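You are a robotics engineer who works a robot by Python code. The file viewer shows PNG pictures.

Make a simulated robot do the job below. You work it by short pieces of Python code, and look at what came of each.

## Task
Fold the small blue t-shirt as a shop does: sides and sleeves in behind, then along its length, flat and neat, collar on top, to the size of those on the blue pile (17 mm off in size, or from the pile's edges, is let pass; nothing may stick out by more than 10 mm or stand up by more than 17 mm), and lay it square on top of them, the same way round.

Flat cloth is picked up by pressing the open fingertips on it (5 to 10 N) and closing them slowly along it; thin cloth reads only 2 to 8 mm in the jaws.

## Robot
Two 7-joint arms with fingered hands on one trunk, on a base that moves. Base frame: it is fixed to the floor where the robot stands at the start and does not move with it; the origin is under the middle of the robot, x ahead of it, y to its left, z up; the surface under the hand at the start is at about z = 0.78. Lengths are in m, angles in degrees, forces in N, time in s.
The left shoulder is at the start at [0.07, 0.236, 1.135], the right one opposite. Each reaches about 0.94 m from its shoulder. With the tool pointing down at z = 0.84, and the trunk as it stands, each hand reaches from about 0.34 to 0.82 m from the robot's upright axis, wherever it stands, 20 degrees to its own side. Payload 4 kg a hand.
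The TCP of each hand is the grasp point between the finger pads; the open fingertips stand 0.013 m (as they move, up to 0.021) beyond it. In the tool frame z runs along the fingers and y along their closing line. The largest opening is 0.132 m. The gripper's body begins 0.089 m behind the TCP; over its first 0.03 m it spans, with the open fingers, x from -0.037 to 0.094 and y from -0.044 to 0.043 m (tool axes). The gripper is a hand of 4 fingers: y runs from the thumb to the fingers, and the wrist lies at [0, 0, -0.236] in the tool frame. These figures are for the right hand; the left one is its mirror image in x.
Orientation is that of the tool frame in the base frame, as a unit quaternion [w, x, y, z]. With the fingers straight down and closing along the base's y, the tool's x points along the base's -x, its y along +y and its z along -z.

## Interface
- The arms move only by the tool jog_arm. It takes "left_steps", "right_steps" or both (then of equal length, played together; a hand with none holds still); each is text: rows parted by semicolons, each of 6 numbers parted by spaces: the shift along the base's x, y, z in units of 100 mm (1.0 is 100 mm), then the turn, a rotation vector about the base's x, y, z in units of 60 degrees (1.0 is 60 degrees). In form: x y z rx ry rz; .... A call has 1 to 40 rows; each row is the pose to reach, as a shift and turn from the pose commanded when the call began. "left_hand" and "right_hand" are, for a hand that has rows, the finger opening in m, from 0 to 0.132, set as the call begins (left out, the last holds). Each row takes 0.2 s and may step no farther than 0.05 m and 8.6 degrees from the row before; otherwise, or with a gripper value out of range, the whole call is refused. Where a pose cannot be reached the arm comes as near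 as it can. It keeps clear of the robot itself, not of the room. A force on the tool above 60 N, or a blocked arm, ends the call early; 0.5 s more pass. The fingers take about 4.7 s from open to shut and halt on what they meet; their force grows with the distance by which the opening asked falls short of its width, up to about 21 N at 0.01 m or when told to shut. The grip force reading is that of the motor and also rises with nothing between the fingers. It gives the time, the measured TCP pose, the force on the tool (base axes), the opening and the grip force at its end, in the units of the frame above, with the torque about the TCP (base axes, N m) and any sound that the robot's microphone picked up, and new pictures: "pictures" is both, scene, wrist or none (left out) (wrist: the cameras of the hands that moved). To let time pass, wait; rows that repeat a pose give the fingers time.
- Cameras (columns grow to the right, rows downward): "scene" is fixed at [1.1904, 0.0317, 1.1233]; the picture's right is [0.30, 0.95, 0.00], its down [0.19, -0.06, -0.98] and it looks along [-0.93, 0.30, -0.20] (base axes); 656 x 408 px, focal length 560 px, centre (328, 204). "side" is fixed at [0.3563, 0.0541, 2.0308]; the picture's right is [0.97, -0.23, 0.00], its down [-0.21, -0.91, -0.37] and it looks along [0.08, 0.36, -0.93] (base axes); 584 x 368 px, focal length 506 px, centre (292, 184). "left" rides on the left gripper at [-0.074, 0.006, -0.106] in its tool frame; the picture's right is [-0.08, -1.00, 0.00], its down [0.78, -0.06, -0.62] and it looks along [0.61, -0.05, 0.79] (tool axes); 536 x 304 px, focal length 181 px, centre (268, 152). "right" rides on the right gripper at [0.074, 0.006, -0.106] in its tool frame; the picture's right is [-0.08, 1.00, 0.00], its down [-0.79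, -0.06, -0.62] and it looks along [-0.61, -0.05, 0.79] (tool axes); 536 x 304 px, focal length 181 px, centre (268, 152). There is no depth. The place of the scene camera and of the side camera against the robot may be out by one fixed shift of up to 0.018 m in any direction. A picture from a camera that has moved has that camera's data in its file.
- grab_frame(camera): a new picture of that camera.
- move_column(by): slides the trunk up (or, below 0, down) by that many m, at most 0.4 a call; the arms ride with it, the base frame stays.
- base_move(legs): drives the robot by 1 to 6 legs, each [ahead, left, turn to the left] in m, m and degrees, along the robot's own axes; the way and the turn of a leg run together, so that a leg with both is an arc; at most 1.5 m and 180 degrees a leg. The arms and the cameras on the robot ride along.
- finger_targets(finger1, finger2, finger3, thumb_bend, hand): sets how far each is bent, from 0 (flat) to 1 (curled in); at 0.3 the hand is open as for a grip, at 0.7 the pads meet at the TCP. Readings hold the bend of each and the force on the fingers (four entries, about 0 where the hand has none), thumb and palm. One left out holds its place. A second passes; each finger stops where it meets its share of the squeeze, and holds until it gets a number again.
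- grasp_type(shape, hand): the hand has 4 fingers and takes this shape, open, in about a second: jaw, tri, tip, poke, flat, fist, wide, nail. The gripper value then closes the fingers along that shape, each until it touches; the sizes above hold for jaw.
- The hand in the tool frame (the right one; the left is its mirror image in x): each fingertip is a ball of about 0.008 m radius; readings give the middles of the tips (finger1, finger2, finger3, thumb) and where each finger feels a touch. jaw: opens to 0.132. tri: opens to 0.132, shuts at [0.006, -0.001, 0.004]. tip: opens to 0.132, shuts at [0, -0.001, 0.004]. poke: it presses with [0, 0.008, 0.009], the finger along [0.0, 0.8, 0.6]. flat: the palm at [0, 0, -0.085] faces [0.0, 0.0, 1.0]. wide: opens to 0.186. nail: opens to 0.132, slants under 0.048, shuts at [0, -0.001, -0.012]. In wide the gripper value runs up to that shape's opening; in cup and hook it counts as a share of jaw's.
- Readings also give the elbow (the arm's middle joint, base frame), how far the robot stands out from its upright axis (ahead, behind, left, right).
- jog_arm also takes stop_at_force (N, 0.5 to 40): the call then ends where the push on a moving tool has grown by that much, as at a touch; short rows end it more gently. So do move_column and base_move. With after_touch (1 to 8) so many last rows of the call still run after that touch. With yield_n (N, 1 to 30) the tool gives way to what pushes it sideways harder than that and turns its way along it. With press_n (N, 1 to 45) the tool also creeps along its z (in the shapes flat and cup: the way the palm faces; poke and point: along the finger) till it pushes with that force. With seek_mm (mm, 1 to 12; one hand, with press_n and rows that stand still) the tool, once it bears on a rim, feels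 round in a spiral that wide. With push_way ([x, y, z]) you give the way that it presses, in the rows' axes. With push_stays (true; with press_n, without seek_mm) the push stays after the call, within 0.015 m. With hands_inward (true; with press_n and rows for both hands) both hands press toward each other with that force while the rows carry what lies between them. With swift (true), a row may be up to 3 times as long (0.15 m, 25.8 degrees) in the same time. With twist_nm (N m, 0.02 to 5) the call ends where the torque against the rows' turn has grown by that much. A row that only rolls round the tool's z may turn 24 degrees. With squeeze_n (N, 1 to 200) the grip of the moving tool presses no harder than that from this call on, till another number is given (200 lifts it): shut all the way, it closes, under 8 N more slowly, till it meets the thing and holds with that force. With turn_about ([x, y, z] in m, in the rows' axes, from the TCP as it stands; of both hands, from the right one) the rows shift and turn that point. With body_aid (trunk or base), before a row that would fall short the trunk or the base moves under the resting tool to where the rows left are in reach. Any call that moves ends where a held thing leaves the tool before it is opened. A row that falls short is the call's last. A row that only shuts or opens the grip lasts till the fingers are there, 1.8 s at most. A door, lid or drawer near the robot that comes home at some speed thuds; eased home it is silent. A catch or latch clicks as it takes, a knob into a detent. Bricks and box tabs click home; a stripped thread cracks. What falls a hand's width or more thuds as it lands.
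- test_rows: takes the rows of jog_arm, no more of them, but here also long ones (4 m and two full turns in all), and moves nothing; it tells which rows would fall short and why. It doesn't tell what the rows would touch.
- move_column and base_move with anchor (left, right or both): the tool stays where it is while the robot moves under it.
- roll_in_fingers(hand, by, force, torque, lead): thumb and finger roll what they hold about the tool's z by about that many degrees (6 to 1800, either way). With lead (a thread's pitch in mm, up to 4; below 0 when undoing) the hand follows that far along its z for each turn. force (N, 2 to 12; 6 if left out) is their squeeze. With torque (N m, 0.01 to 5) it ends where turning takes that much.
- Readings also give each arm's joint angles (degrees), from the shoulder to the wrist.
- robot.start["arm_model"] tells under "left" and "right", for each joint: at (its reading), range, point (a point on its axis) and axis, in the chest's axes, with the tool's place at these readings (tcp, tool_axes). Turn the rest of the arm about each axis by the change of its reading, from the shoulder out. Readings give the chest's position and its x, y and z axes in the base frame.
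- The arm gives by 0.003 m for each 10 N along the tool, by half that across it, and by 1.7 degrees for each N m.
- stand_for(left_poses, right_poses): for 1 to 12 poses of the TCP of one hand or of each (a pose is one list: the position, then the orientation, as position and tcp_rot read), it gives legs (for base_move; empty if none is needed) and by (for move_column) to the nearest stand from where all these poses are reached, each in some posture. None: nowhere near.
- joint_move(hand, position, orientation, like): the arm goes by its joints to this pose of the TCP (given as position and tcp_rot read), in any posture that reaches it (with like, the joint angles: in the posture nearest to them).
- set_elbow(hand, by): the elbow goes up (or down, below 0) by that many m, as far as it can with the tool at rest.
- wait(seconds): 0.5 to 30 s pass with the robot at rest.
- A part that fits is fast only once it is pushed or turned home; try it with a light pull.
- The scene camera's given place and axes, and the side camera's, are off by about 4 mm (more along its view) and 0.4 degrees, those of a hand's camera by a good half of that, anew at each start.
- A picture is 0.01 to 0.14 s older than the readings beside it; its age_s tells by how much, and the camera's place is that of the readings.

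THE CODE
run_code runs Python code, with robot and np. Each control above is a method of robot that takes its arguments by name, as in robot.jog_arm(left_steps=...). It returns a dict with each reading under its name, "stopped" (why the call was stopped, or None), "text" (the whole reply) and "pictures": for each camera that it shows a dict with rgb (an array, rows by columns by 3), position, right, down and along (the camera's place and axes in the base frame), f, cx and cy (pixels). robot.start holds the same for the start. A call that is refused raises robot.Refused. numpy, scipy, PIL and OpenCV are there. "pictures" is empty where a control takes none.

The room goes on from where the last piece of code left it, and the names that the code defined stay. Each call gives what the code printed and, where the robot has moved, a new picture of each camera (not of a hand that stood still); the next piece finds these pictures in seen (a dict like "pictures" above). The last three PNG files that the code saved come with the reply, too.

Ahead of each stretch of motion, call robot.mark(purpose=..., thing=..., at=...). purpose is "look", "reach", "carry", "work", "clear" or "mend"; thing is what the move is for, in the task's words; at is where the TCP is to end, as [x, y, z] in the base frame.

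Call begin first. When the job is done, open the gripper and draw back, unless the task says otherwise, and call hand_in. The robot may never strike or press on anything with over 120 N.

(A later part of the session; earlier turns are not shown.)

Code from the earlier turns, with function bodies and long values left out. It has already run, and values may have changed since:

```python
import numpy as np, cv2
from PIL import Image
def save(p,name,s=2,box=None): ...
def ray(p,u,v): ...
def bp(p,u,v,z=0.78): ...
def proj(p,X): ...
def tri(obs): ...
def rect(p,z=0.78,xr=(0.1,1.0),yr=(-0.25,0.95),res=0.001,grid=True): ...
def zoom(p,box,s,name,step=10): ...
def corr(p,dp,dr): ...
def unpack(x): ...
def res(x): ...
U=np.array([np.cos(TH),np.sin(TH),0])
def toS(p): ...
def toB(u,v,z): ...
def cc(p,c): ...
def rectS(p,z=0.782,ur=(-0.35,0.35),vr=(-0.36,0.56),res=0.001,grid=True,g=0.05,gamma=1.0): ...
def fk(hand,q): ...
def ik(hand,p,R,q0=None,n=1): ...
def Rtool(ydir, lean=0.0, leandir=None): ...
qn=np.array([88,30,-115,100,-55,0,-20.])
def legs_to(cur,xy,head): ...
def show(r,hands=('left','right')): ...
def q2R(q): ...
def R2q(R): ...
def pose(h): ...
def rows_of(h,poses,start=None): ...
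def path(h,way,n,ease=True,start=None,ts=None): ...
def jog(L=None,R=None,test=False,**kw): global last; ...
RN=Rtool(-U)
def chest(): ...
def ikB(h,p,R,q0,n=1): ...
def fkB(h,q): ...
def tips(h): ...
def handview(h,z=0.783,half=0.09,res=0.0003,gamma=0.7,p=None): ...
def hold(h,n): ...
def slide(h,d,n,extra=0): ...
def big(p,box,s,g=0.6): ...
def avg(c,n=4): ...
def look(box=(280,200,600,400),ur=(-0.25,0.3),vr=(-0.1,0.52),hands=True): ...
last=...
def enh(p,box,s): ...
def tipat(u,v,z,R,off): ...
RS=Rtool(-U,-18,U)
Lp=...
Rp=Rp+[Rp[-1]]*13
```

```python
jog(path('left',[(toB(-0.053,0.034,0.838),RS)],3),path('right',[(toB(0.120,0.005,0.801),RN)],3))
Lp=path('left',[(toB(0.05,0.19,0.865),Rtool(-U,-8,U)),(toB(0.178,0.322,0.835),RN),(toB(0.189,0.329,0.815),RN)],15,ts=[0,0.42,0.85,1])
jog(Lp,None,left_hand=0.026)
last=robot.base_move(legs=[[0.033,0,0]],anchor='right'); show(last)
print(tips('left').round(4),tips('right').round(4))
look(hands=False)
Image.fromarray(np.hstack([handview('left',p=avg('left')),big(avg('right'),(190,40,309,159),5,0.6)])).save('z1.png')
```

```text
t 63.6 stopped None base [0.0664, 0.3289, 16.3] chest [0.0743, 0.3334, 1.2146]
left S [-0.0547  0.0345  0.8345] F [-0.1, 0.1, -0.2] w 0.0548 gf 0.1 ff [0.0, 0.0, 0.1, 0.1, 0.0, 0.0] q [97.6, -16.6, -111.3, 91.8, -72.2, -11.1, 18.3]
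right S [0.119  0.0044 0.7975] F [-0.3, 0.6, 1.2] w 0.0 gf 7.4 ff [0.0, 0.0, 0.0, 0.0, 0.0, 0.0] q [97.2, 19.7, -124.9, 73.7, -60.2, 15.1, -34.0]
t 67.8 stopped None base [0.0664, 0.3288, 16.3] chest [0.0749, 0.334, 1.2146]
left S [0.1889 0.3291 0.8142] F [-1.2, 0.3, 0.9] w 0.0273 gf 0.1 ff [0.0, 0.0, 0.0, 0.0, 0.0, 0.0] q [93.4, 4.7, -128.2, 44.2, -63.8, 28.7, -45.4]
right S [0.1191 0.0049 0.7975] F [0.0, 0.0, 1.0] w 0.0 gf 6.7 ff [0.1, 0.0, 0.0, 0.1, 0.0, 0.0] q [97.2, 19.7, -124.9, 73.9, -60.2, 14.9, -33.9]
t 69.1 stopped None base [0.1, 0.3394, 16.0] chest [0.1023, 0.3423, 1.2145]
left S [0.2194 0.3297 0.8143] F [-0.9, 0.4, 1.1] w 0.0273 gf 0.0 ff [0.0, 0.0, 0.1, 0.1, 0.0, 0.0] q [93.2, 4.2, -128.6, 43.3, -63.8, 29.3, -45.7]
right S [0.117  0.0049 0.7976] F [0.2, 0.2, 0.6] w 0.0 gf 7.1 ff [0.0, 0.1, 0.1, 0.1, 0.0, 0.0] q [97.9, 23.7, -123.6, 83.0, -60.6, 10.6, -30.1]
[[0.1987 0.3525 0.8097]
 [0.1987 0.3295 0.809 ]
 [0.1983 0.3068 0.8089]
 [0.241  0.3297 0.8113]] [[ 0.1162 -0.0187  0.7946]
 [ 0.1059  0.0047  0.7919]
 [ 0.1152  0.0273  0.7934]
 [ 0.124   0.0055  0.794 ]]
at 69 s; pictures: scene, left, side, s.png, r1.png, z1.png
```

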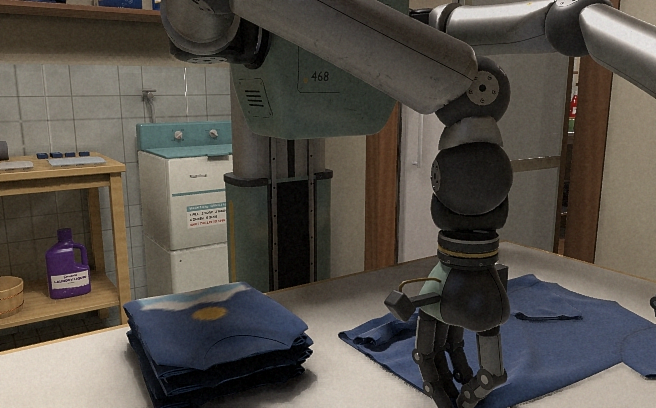

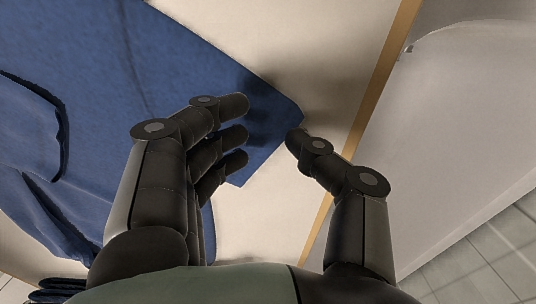

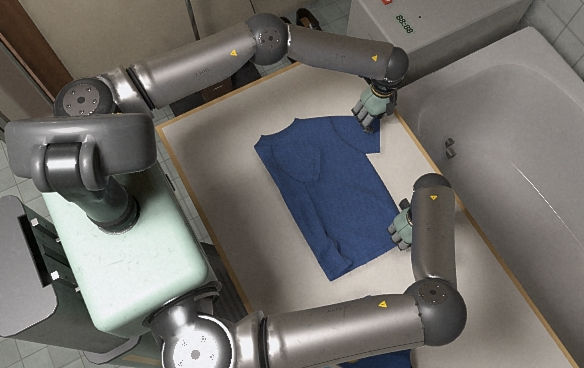

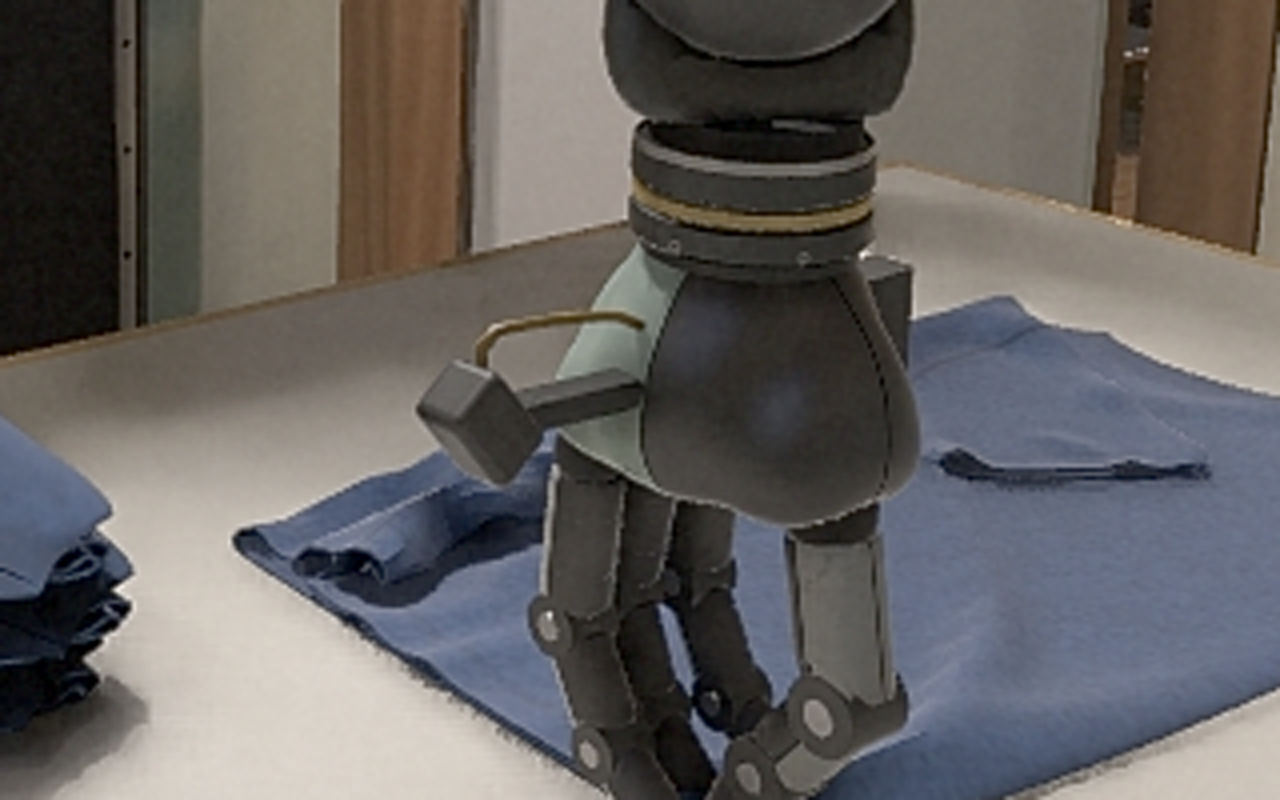

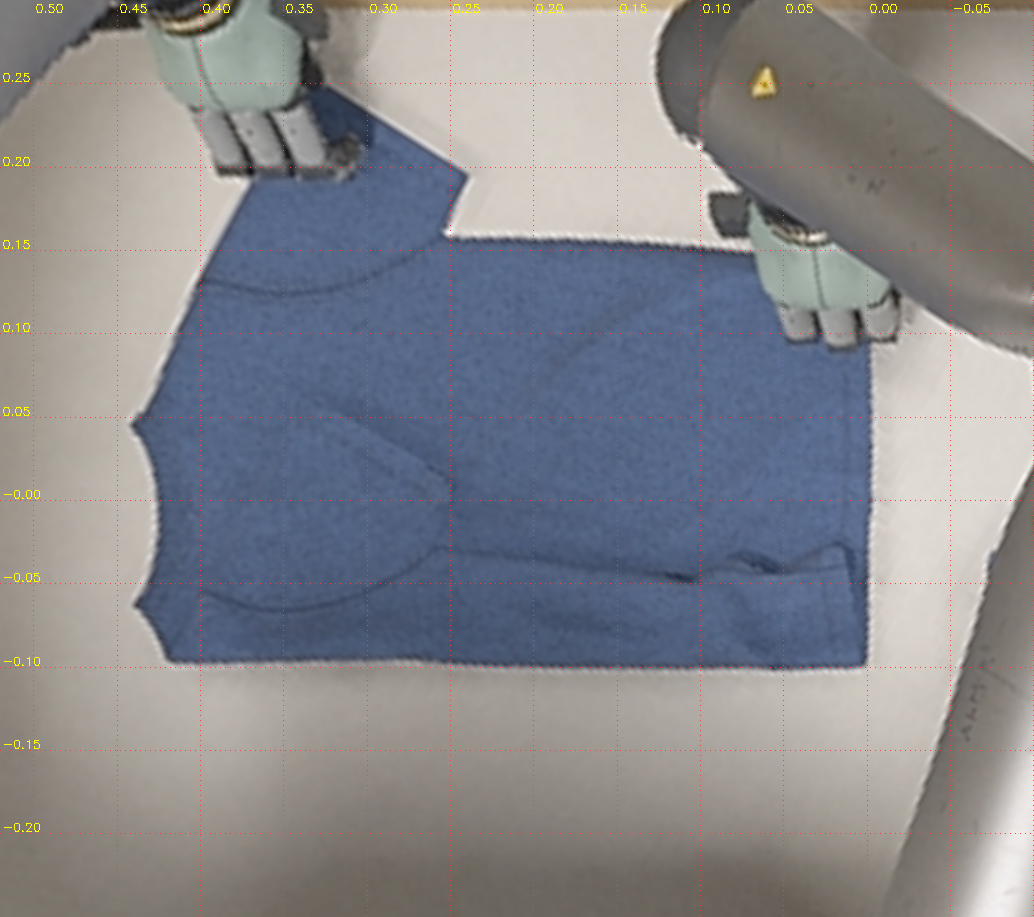

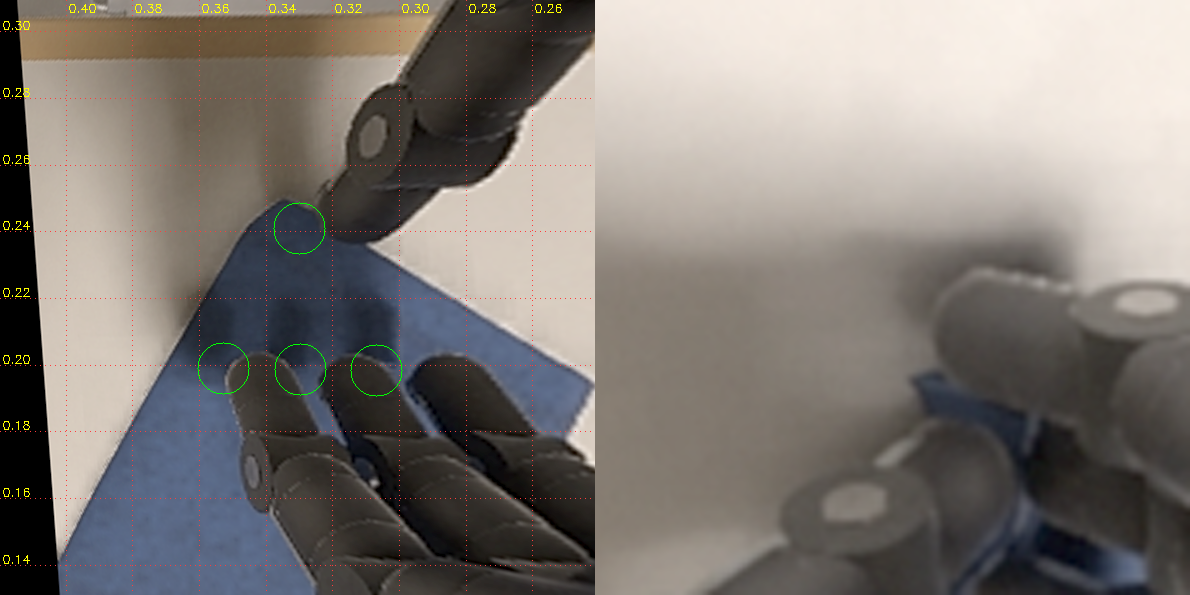

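```python
robot.mark(purpose='work',thing='pinch the far cuff',at=toB(0.21,0.334,0.795).tolist())
jog(path('left',[(toB(0.2235,0.334,0.803),RN),(toB(0.2235,0.334,0.791),RN)],6,ease=False),None,stop_at_force=4)
jog(hold('left',3),None,press_n=7)
print(tips('left').round(4))
jog(slide('left',-U*0.014,4,4),None,press_n=7,left_hand=0.0,squeeze_n=7)
print(tips('left').round(4),last['left_fingertips'])
look()
```

```text
t 71.0 stopped stopped in row 6 (left hand): the force on the tool changed by as much as was asked; the commanded pose now lies on the row's line, as far along as the tool got base [0.0999, 0.3394, 16.0] chest [0.1025, 0.3424, 1.2144]
left S [0.2238 0.3334 0.7972] F [-0.2, 0.1, 1.8] w 0.0262 gf 0.2 ff [0.0, 0.1, 0.0, 0.0, 0.1, 0.0] q [90.7, 2.5, -130.7, 38.6, -62.4, 31.2, -46.9]
right S [0.1175 0.0053 0.7975] F [0.0, 0.2, 1.0] w 0.0 gf 7.2 ff [0.1, 0.0, 0.0, 0.1, 0.1, 0.0] q [97.9, 23.5, -123.6, 82.8, -60.6, 10.7, -30.2]
t 71.9 stopped None base [0.0999, 0.3394, 16.0] chest [0.1021, 0.3421, 1.2145]
left S [0.2243 0.3336 0.7971] F [-1.4, -0.4, 6.1] w 0.027 gf 0.0 ff [0.1, 0.1, 0.1, 0.0, 0.1, 0.1] q [90.5, 2.1, -131.1, 37.8, -62.3, 31.9, -47.2]
right S [0.1173 0.0051 0.7975] F [0.0, 0.3, 1.0] w 0.0 gf 7.3 ff [0.1, 0.1, 0.0, 0.0, 0.0, 0.0] q [97.8, 23.5, -123.6, 82.8, -60.6, 10.7, -30.2]
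[[0.2036 0.3564 0.7925]
 [0.2041 0.3335 0.7909]
 [0.2033 0.3107 0.7918]
 [0.2456 0.3338 0.7934]]
t 74.0 stopped None base [0.0999, 0.3394, 16.0] chest [0.1022, 0.3422, 1.2145]
left S [0.2109 0.3335 0.7971] F [1.2, 0.2, 7.1] w 0.0 gf 6.8 ff [0.0, 0.1, 0.1, 0.1, 0.0, 0.0] q [92.1, 6.6, -126.9, 47.2, -62.6, 25.2, -44.0]
right S [0.1174 0.0051 0.7975] F [0.4, 0.2, 0.6] w 0.0 gf 6.8 ff [0.0, 0.0, 0.0, 0.0, 0.0, 0.1] q [97.8, 23.5, -123.6, 82.8, -60.6, 10.7, -30.2]
[[0.2118 0.3567 0.7934]
 [0.2039 0.3336 0.7903]
 [0.2093 0.3107 0.7933]
 [0.2215 0.3345 0.7925]] [[-0.0232, -0.0009, 0.0038], [-0.0001, 0.007, 0.0068], [0.0228, 0.0016, 0.0037], [-0.001, -0.0106, 0.0046]]
at 74 s; pictures: scene, left, side, s.png, r1.png, z1.png
```

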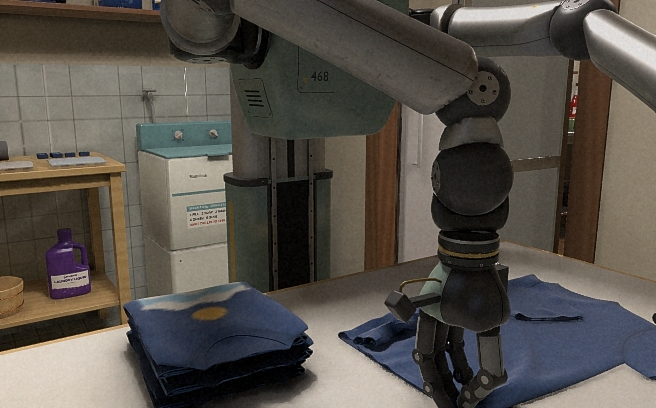

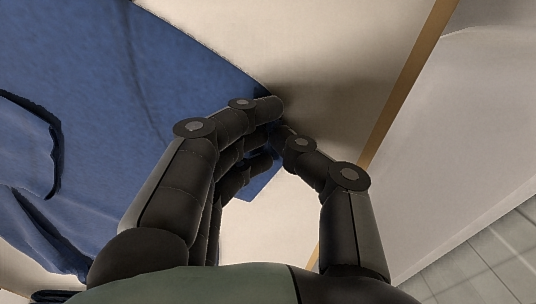

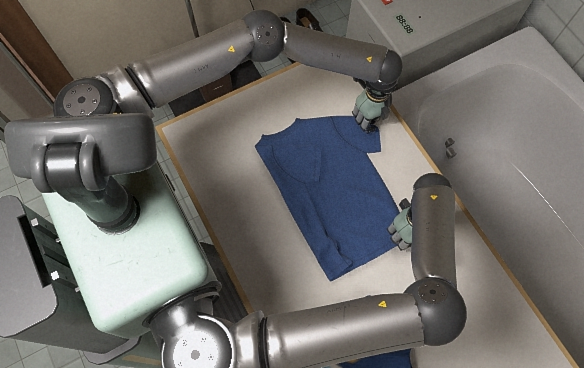

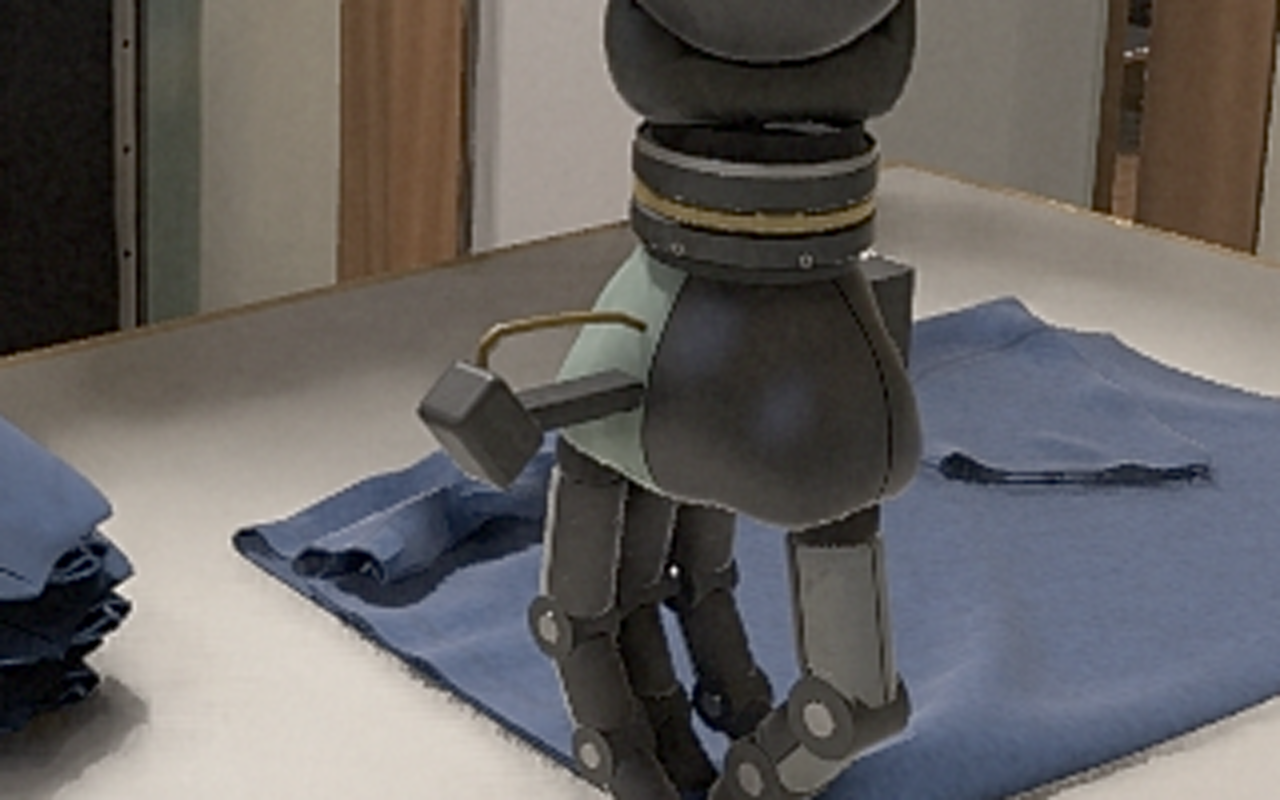

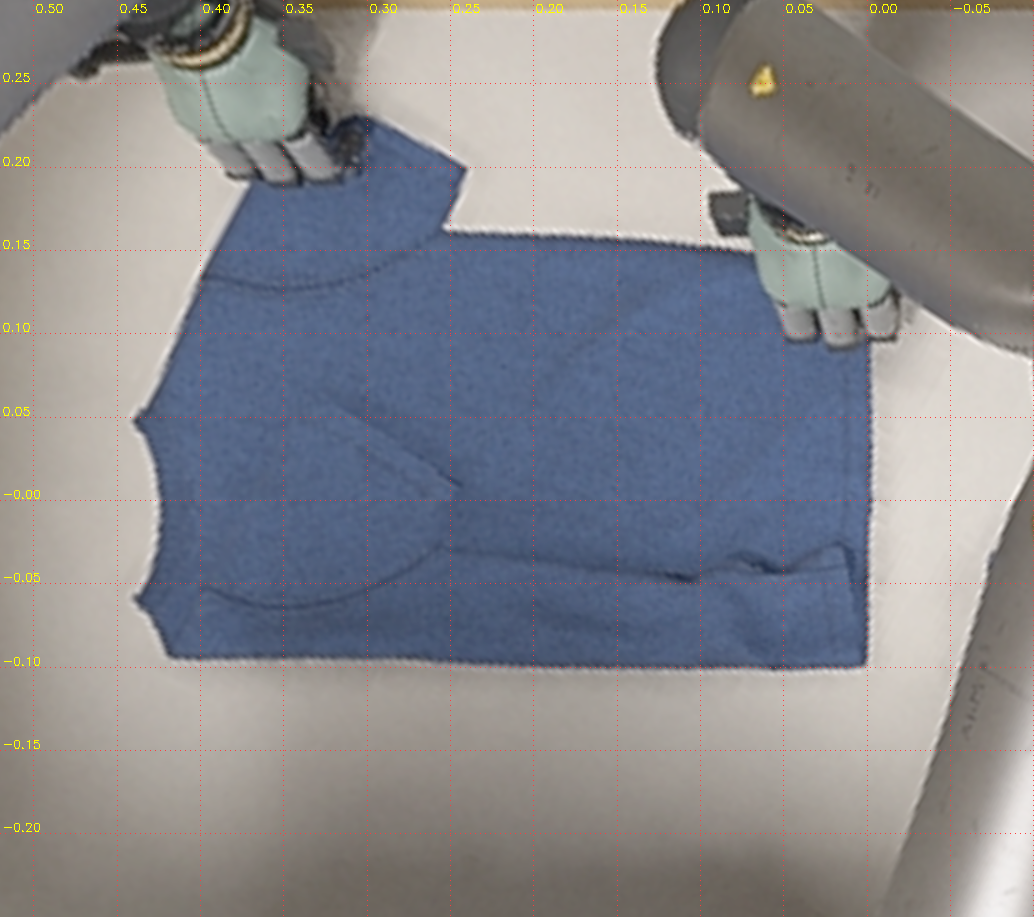

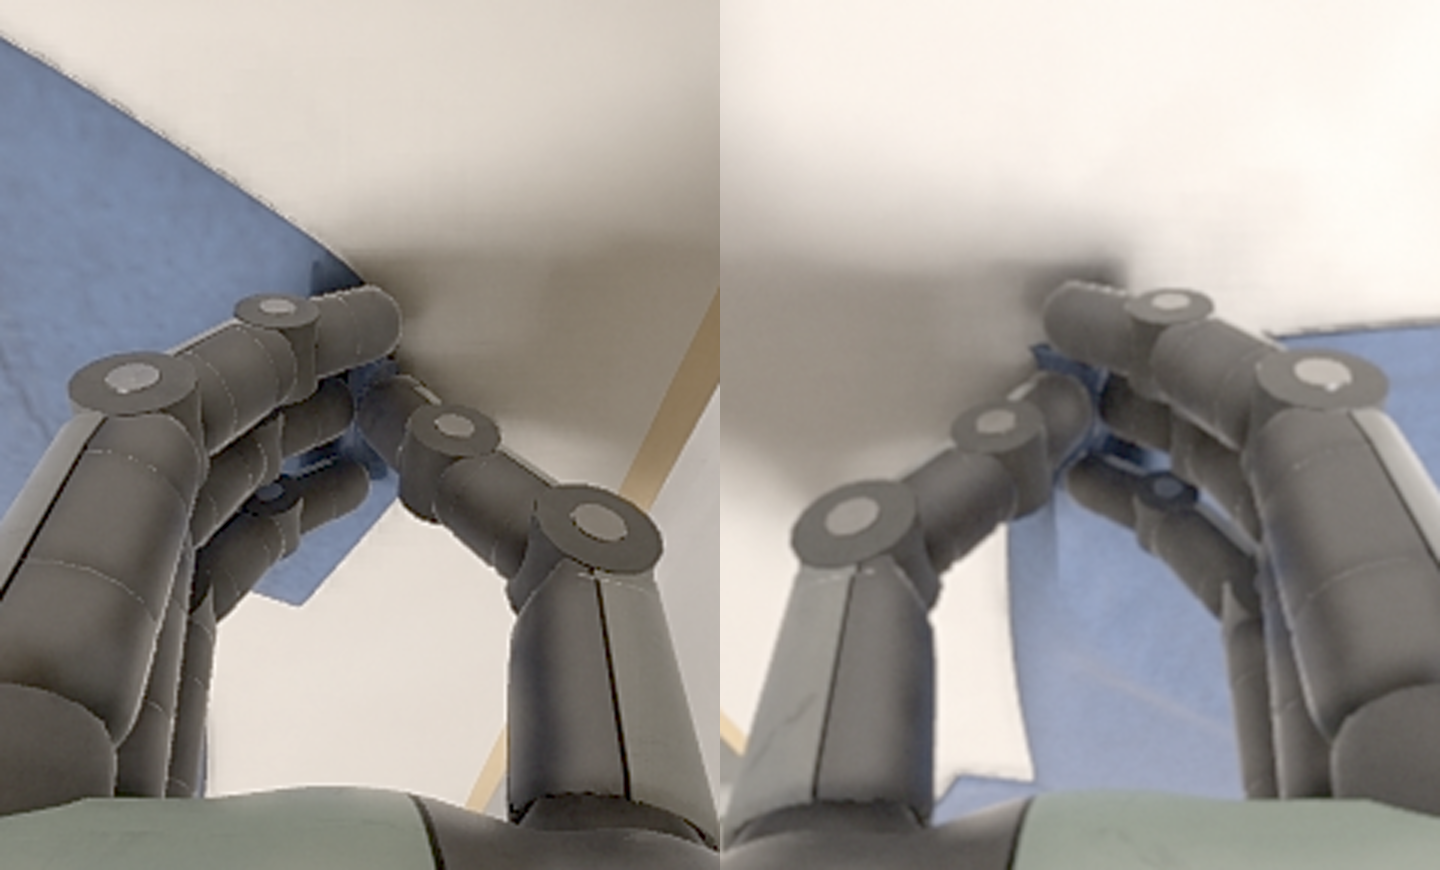

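```python
robot.mark(purpose='work',thing='fold the far side and sleeve in',at=toB(-0.035,0.334,0.812).tolist())
def RL(a): return Rtool(-U,a,U)
Lp=path('left',[(toB(0.199,0.334,0.830),RL(-3)),(toB(0.150,0.334,0.882),RL(-9)),(toB(0.090,0.334,0.903),RL(-15))],10)
Rp=path('right',[(toB(0.113,0.005,0.809),RL(-3)),(toB(0.100,0.005,0.823),RL(-9)),(toB(0.084,0.005,0.828),RL(-15))],10)
jog(Lp,Rp)
look()
```

```text
t 77.4 stopped None base [0.0999, 0.3394, 16.0] chest [0.1023, 0.3426, 1.2143]
left S [0.0901 0.3341 0.9003] F [0.8, -0.4, -0.8] w 0.0 gf 7.4 ff [0.0, 0.0, 0.0, 0.0, 0.1, 0.0] q [108.1, 32.4, -115.9, 109.0, -66.1, -5.2, -15.6]
right S [0.0839 0.0047 0.8276] F [0.3, 0.2, -0.2] w 0.0 gf 6.8 ff [0.0, 0.0, 0.0, 0.0, 0.1, 0.0] q [102.4, 33.6, -122.5, 108.0, -58.1, -12.2, -18.4]
at 79 s; pictures: scene, right, left, side, s.png, r1.png, z1.png
```

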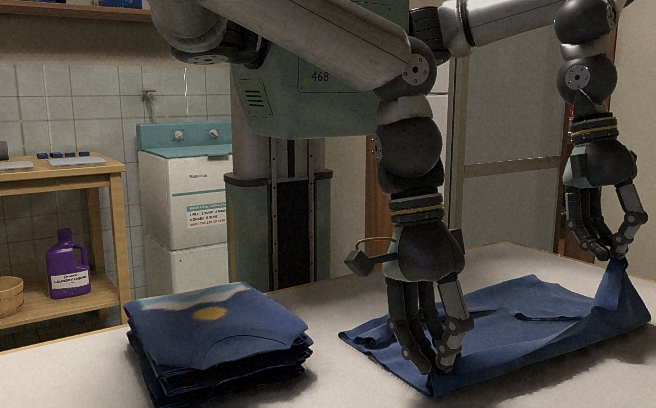

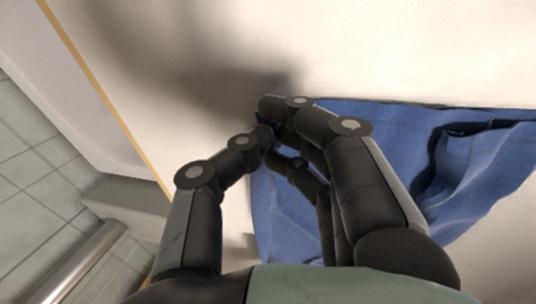

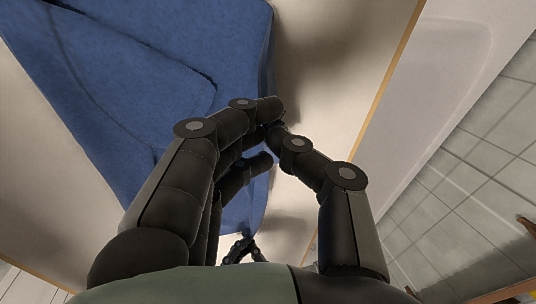

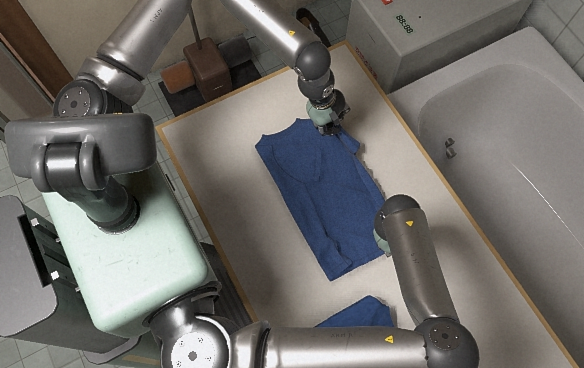

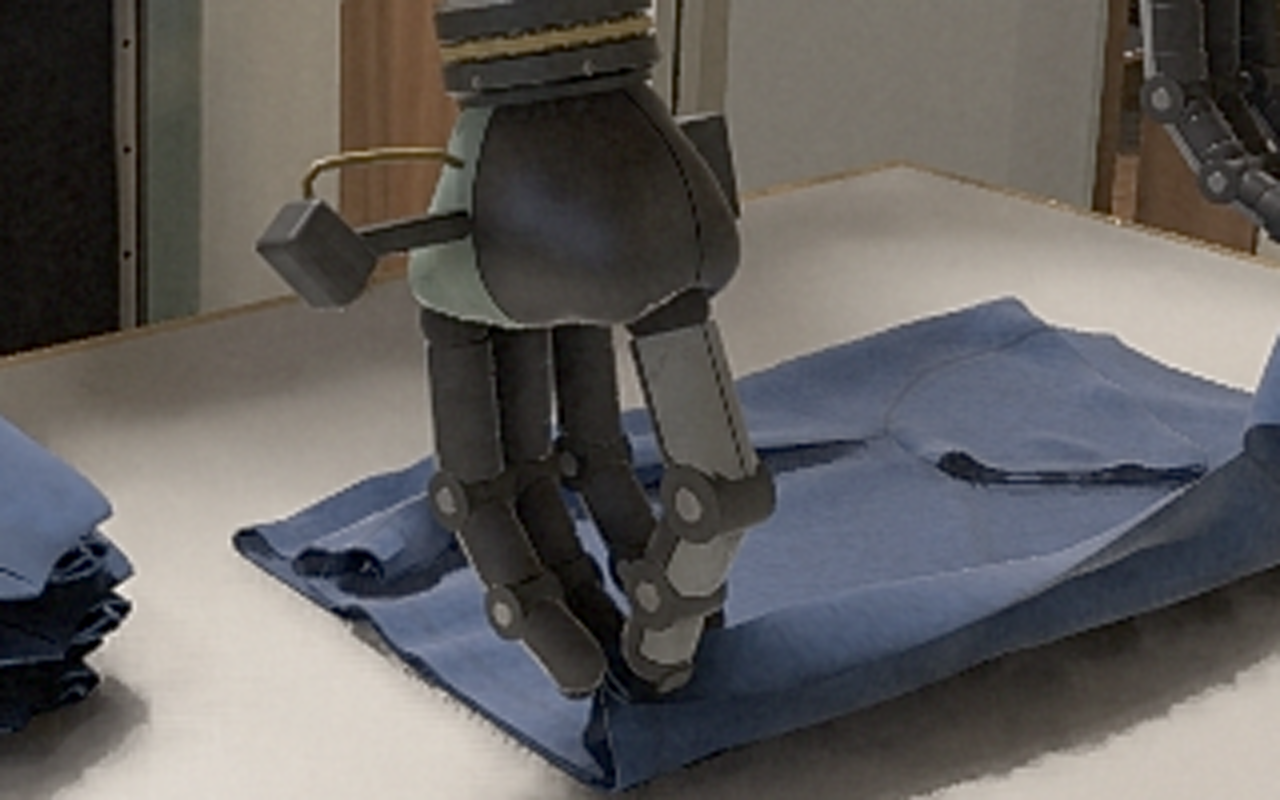

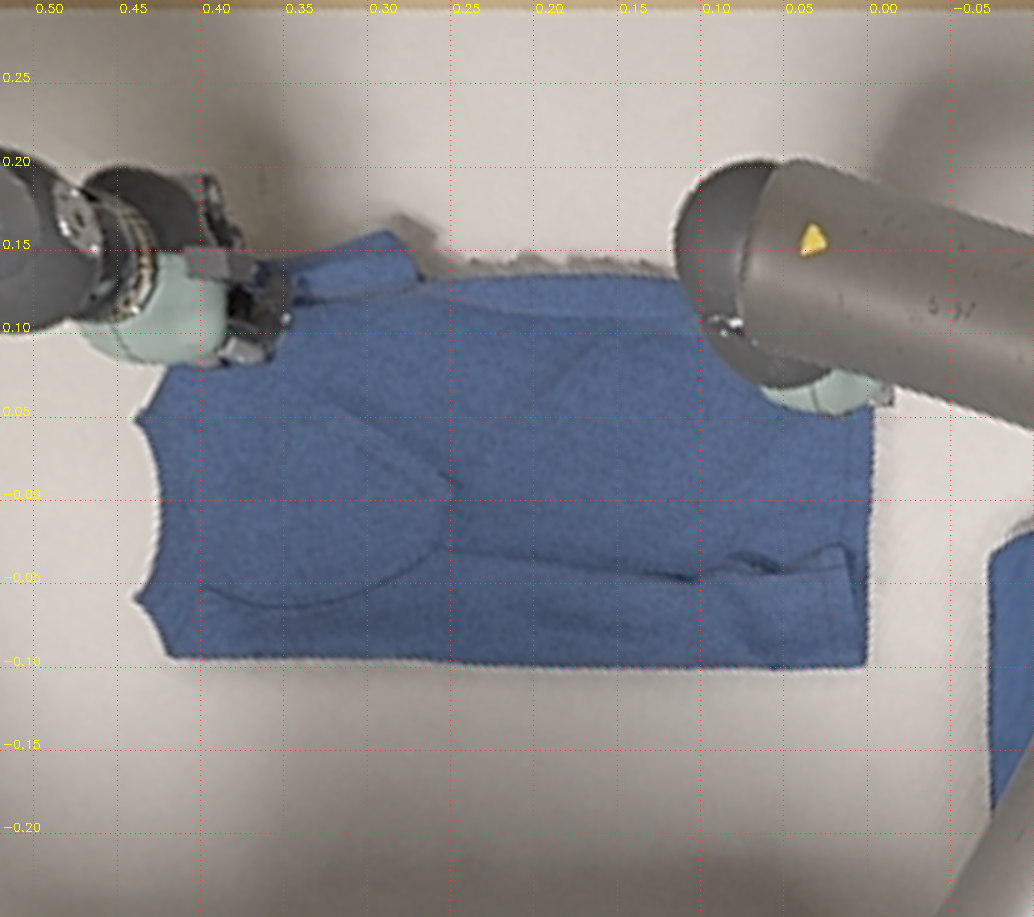

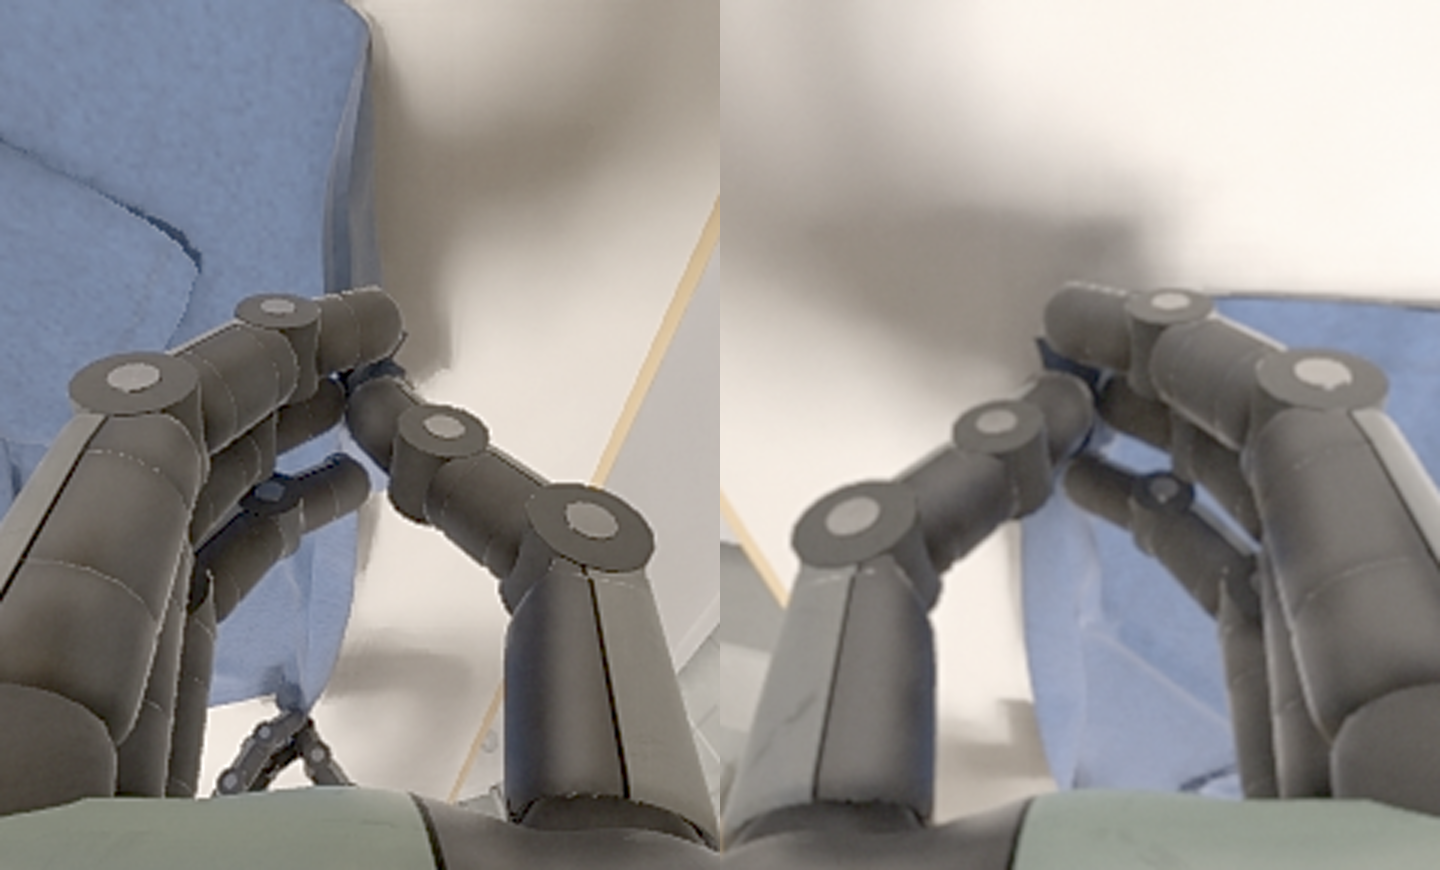

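```python
Lp=path('left',[(toB(0.035,0.334,0.885),RL(-20)),(toB(-0.008,0.334,0.848),RL(-24)),(toB(-0.030,0.334,0.818),RL(-26))],10)
Rp=path('right',[(toB(0.066,0.005,0.825),RL(-20)),(toB(0.048,0.005,0.812),RL(-26))],10)
jog(Lp,Rp)
look(box=(320,220,656,408))
```

```text
t 84.9 stopped None base [0.0999, 0.3394, 16.0] chest [0.1019, 0.3425, 1.2142]
left S [-0.03    0.334   0.8181] F [0.9, -0.7, -1.3] w 0.0 gf 6.7 ff [0.1, 0.0, 0.0, 0.0, 0.0, 0.0] q [97.9, 31.7, -124.2, 133.1, -66.0, -40.7, 7.1]
right S [0.0479 0.0054 0.8122] F [0.2, 0.5, 0.1] w 0.0 gf 7.2 ff [0.1, 0.0, 0.0, 0.1, 0.0, 0.0] q [100.2, 36.2, -126.4, 120.9, -54.0, -33.3, -11.6]
at 86 s; pictures: scene, right, left, side, s.png, r1.png, z1.png
```

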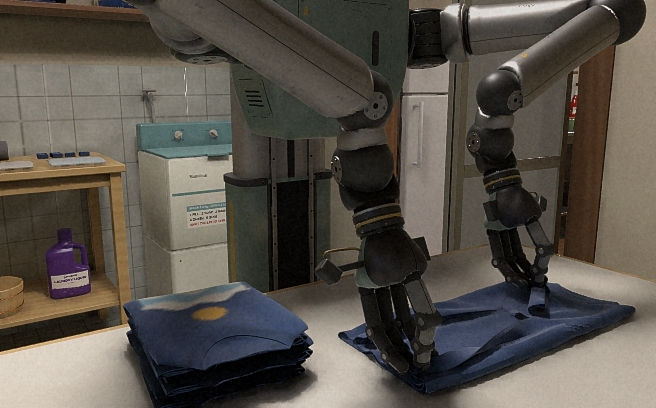

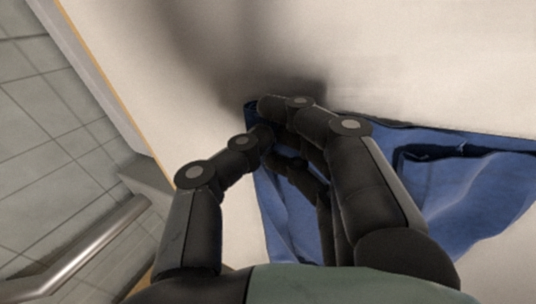

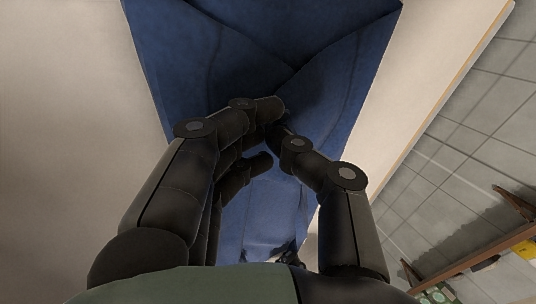

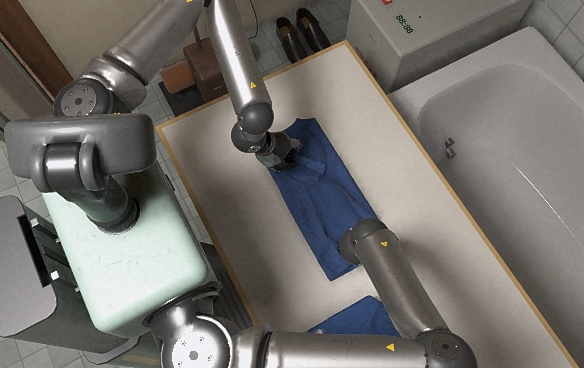

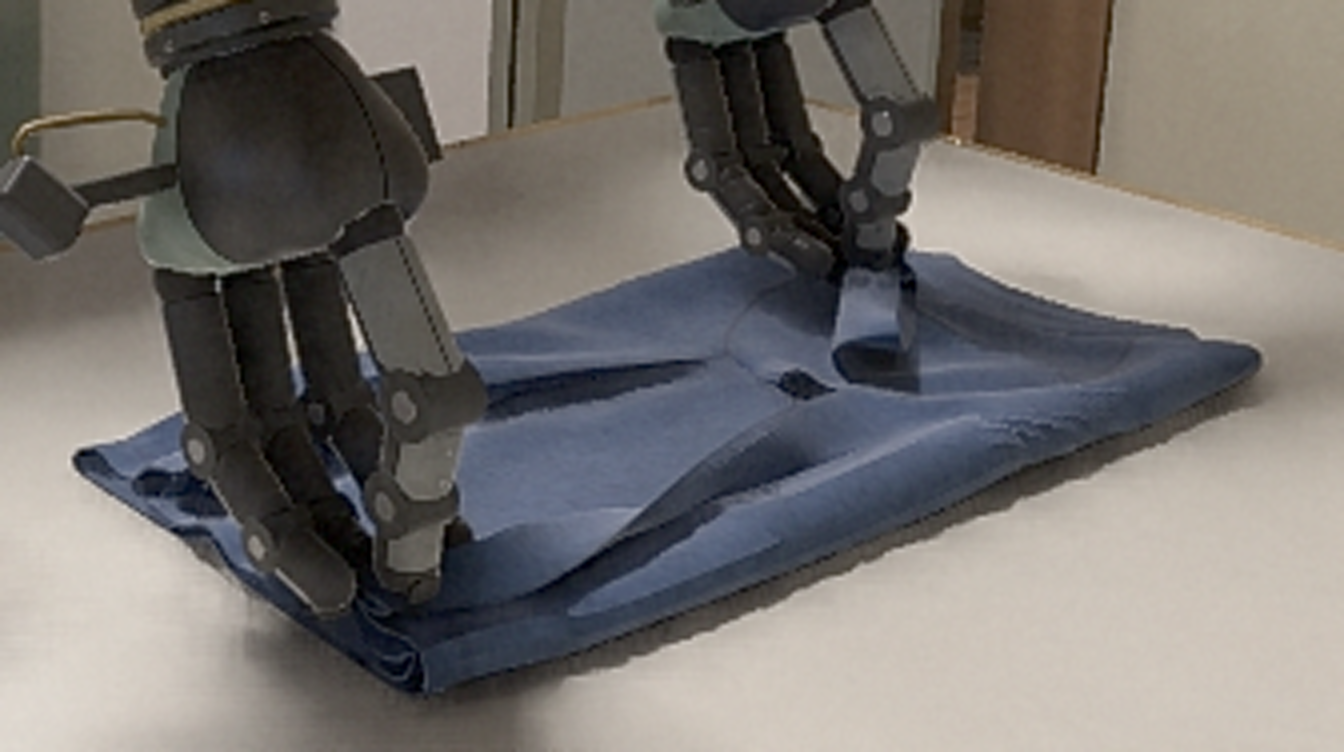

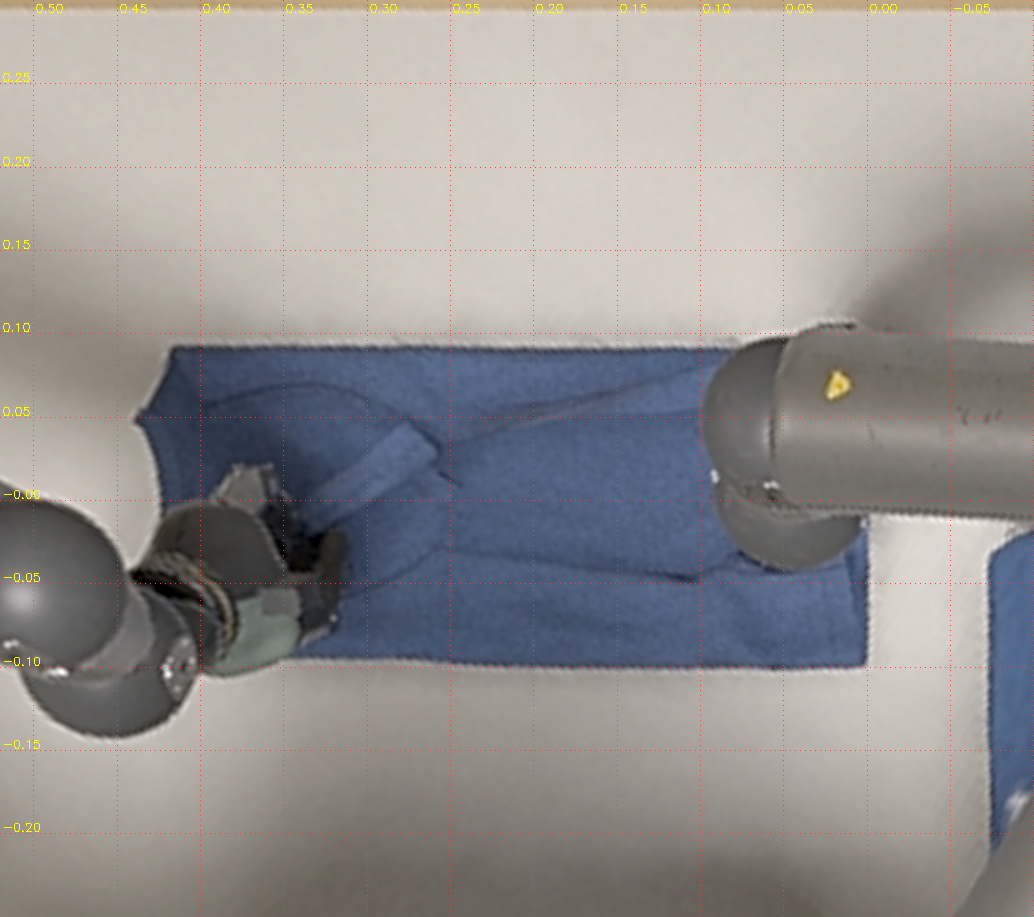

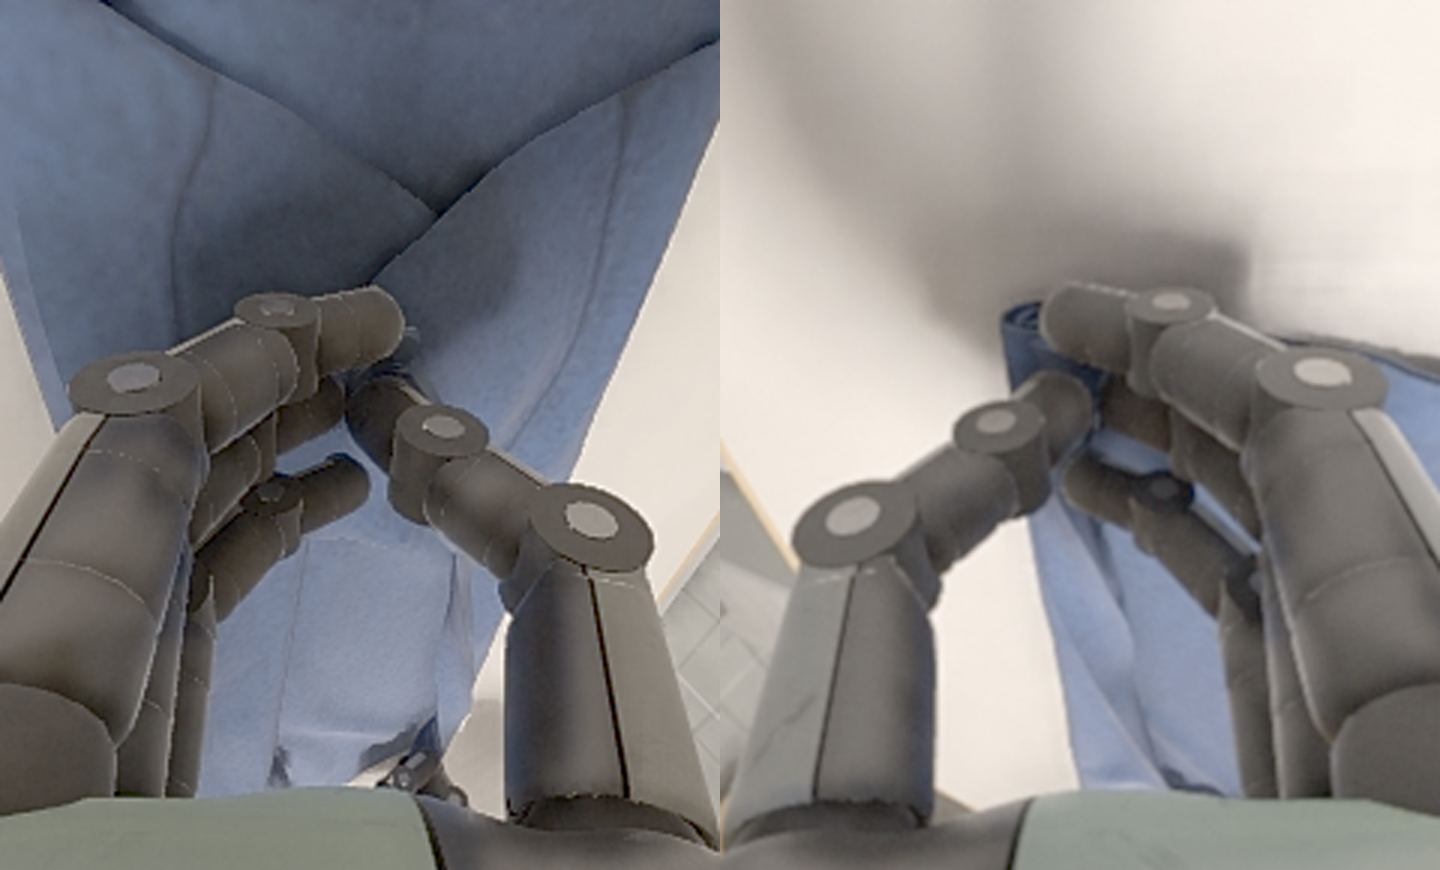

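```python
Lp=path('left',[(toB(-0.046,0.334,0.816),RL(-28))],5)
Rp=path('right',[(toB(0.027,0.005,0.814),RL(-30))],5)
jog(Lp,Rp)
look(box=(320,220,656,408))
```

```text
t 91.3 stopped None base [0.0999, 0.3394, 16.0] chest [0.1017, 0.3423, 1.2152]
left S [-0.0457  0.3345  0.8163] F [1.4, -0.7, -1.8] w 0.0 gf 7.0 ff [0.0, 0.1, 0.0, 0.1, 0.0, 0.0] q [96.9, 29.4, -125.5, 135.7, -68.9, -45.2, 13.2]
right S [0.0271 0.0048 0.8138] F [0.1, 0.3, -0.1] w 0.0 gf 7.1 ff [0.1, 0.0, 0.0, 0.0, 0.0, 0.0] q [96.5, 37.8, -124.4, 126.2, -57.7, -43.5, -8.2]
at 93 s; pictures: scene, right, left, side, s.png, r1.png, z1.png
```

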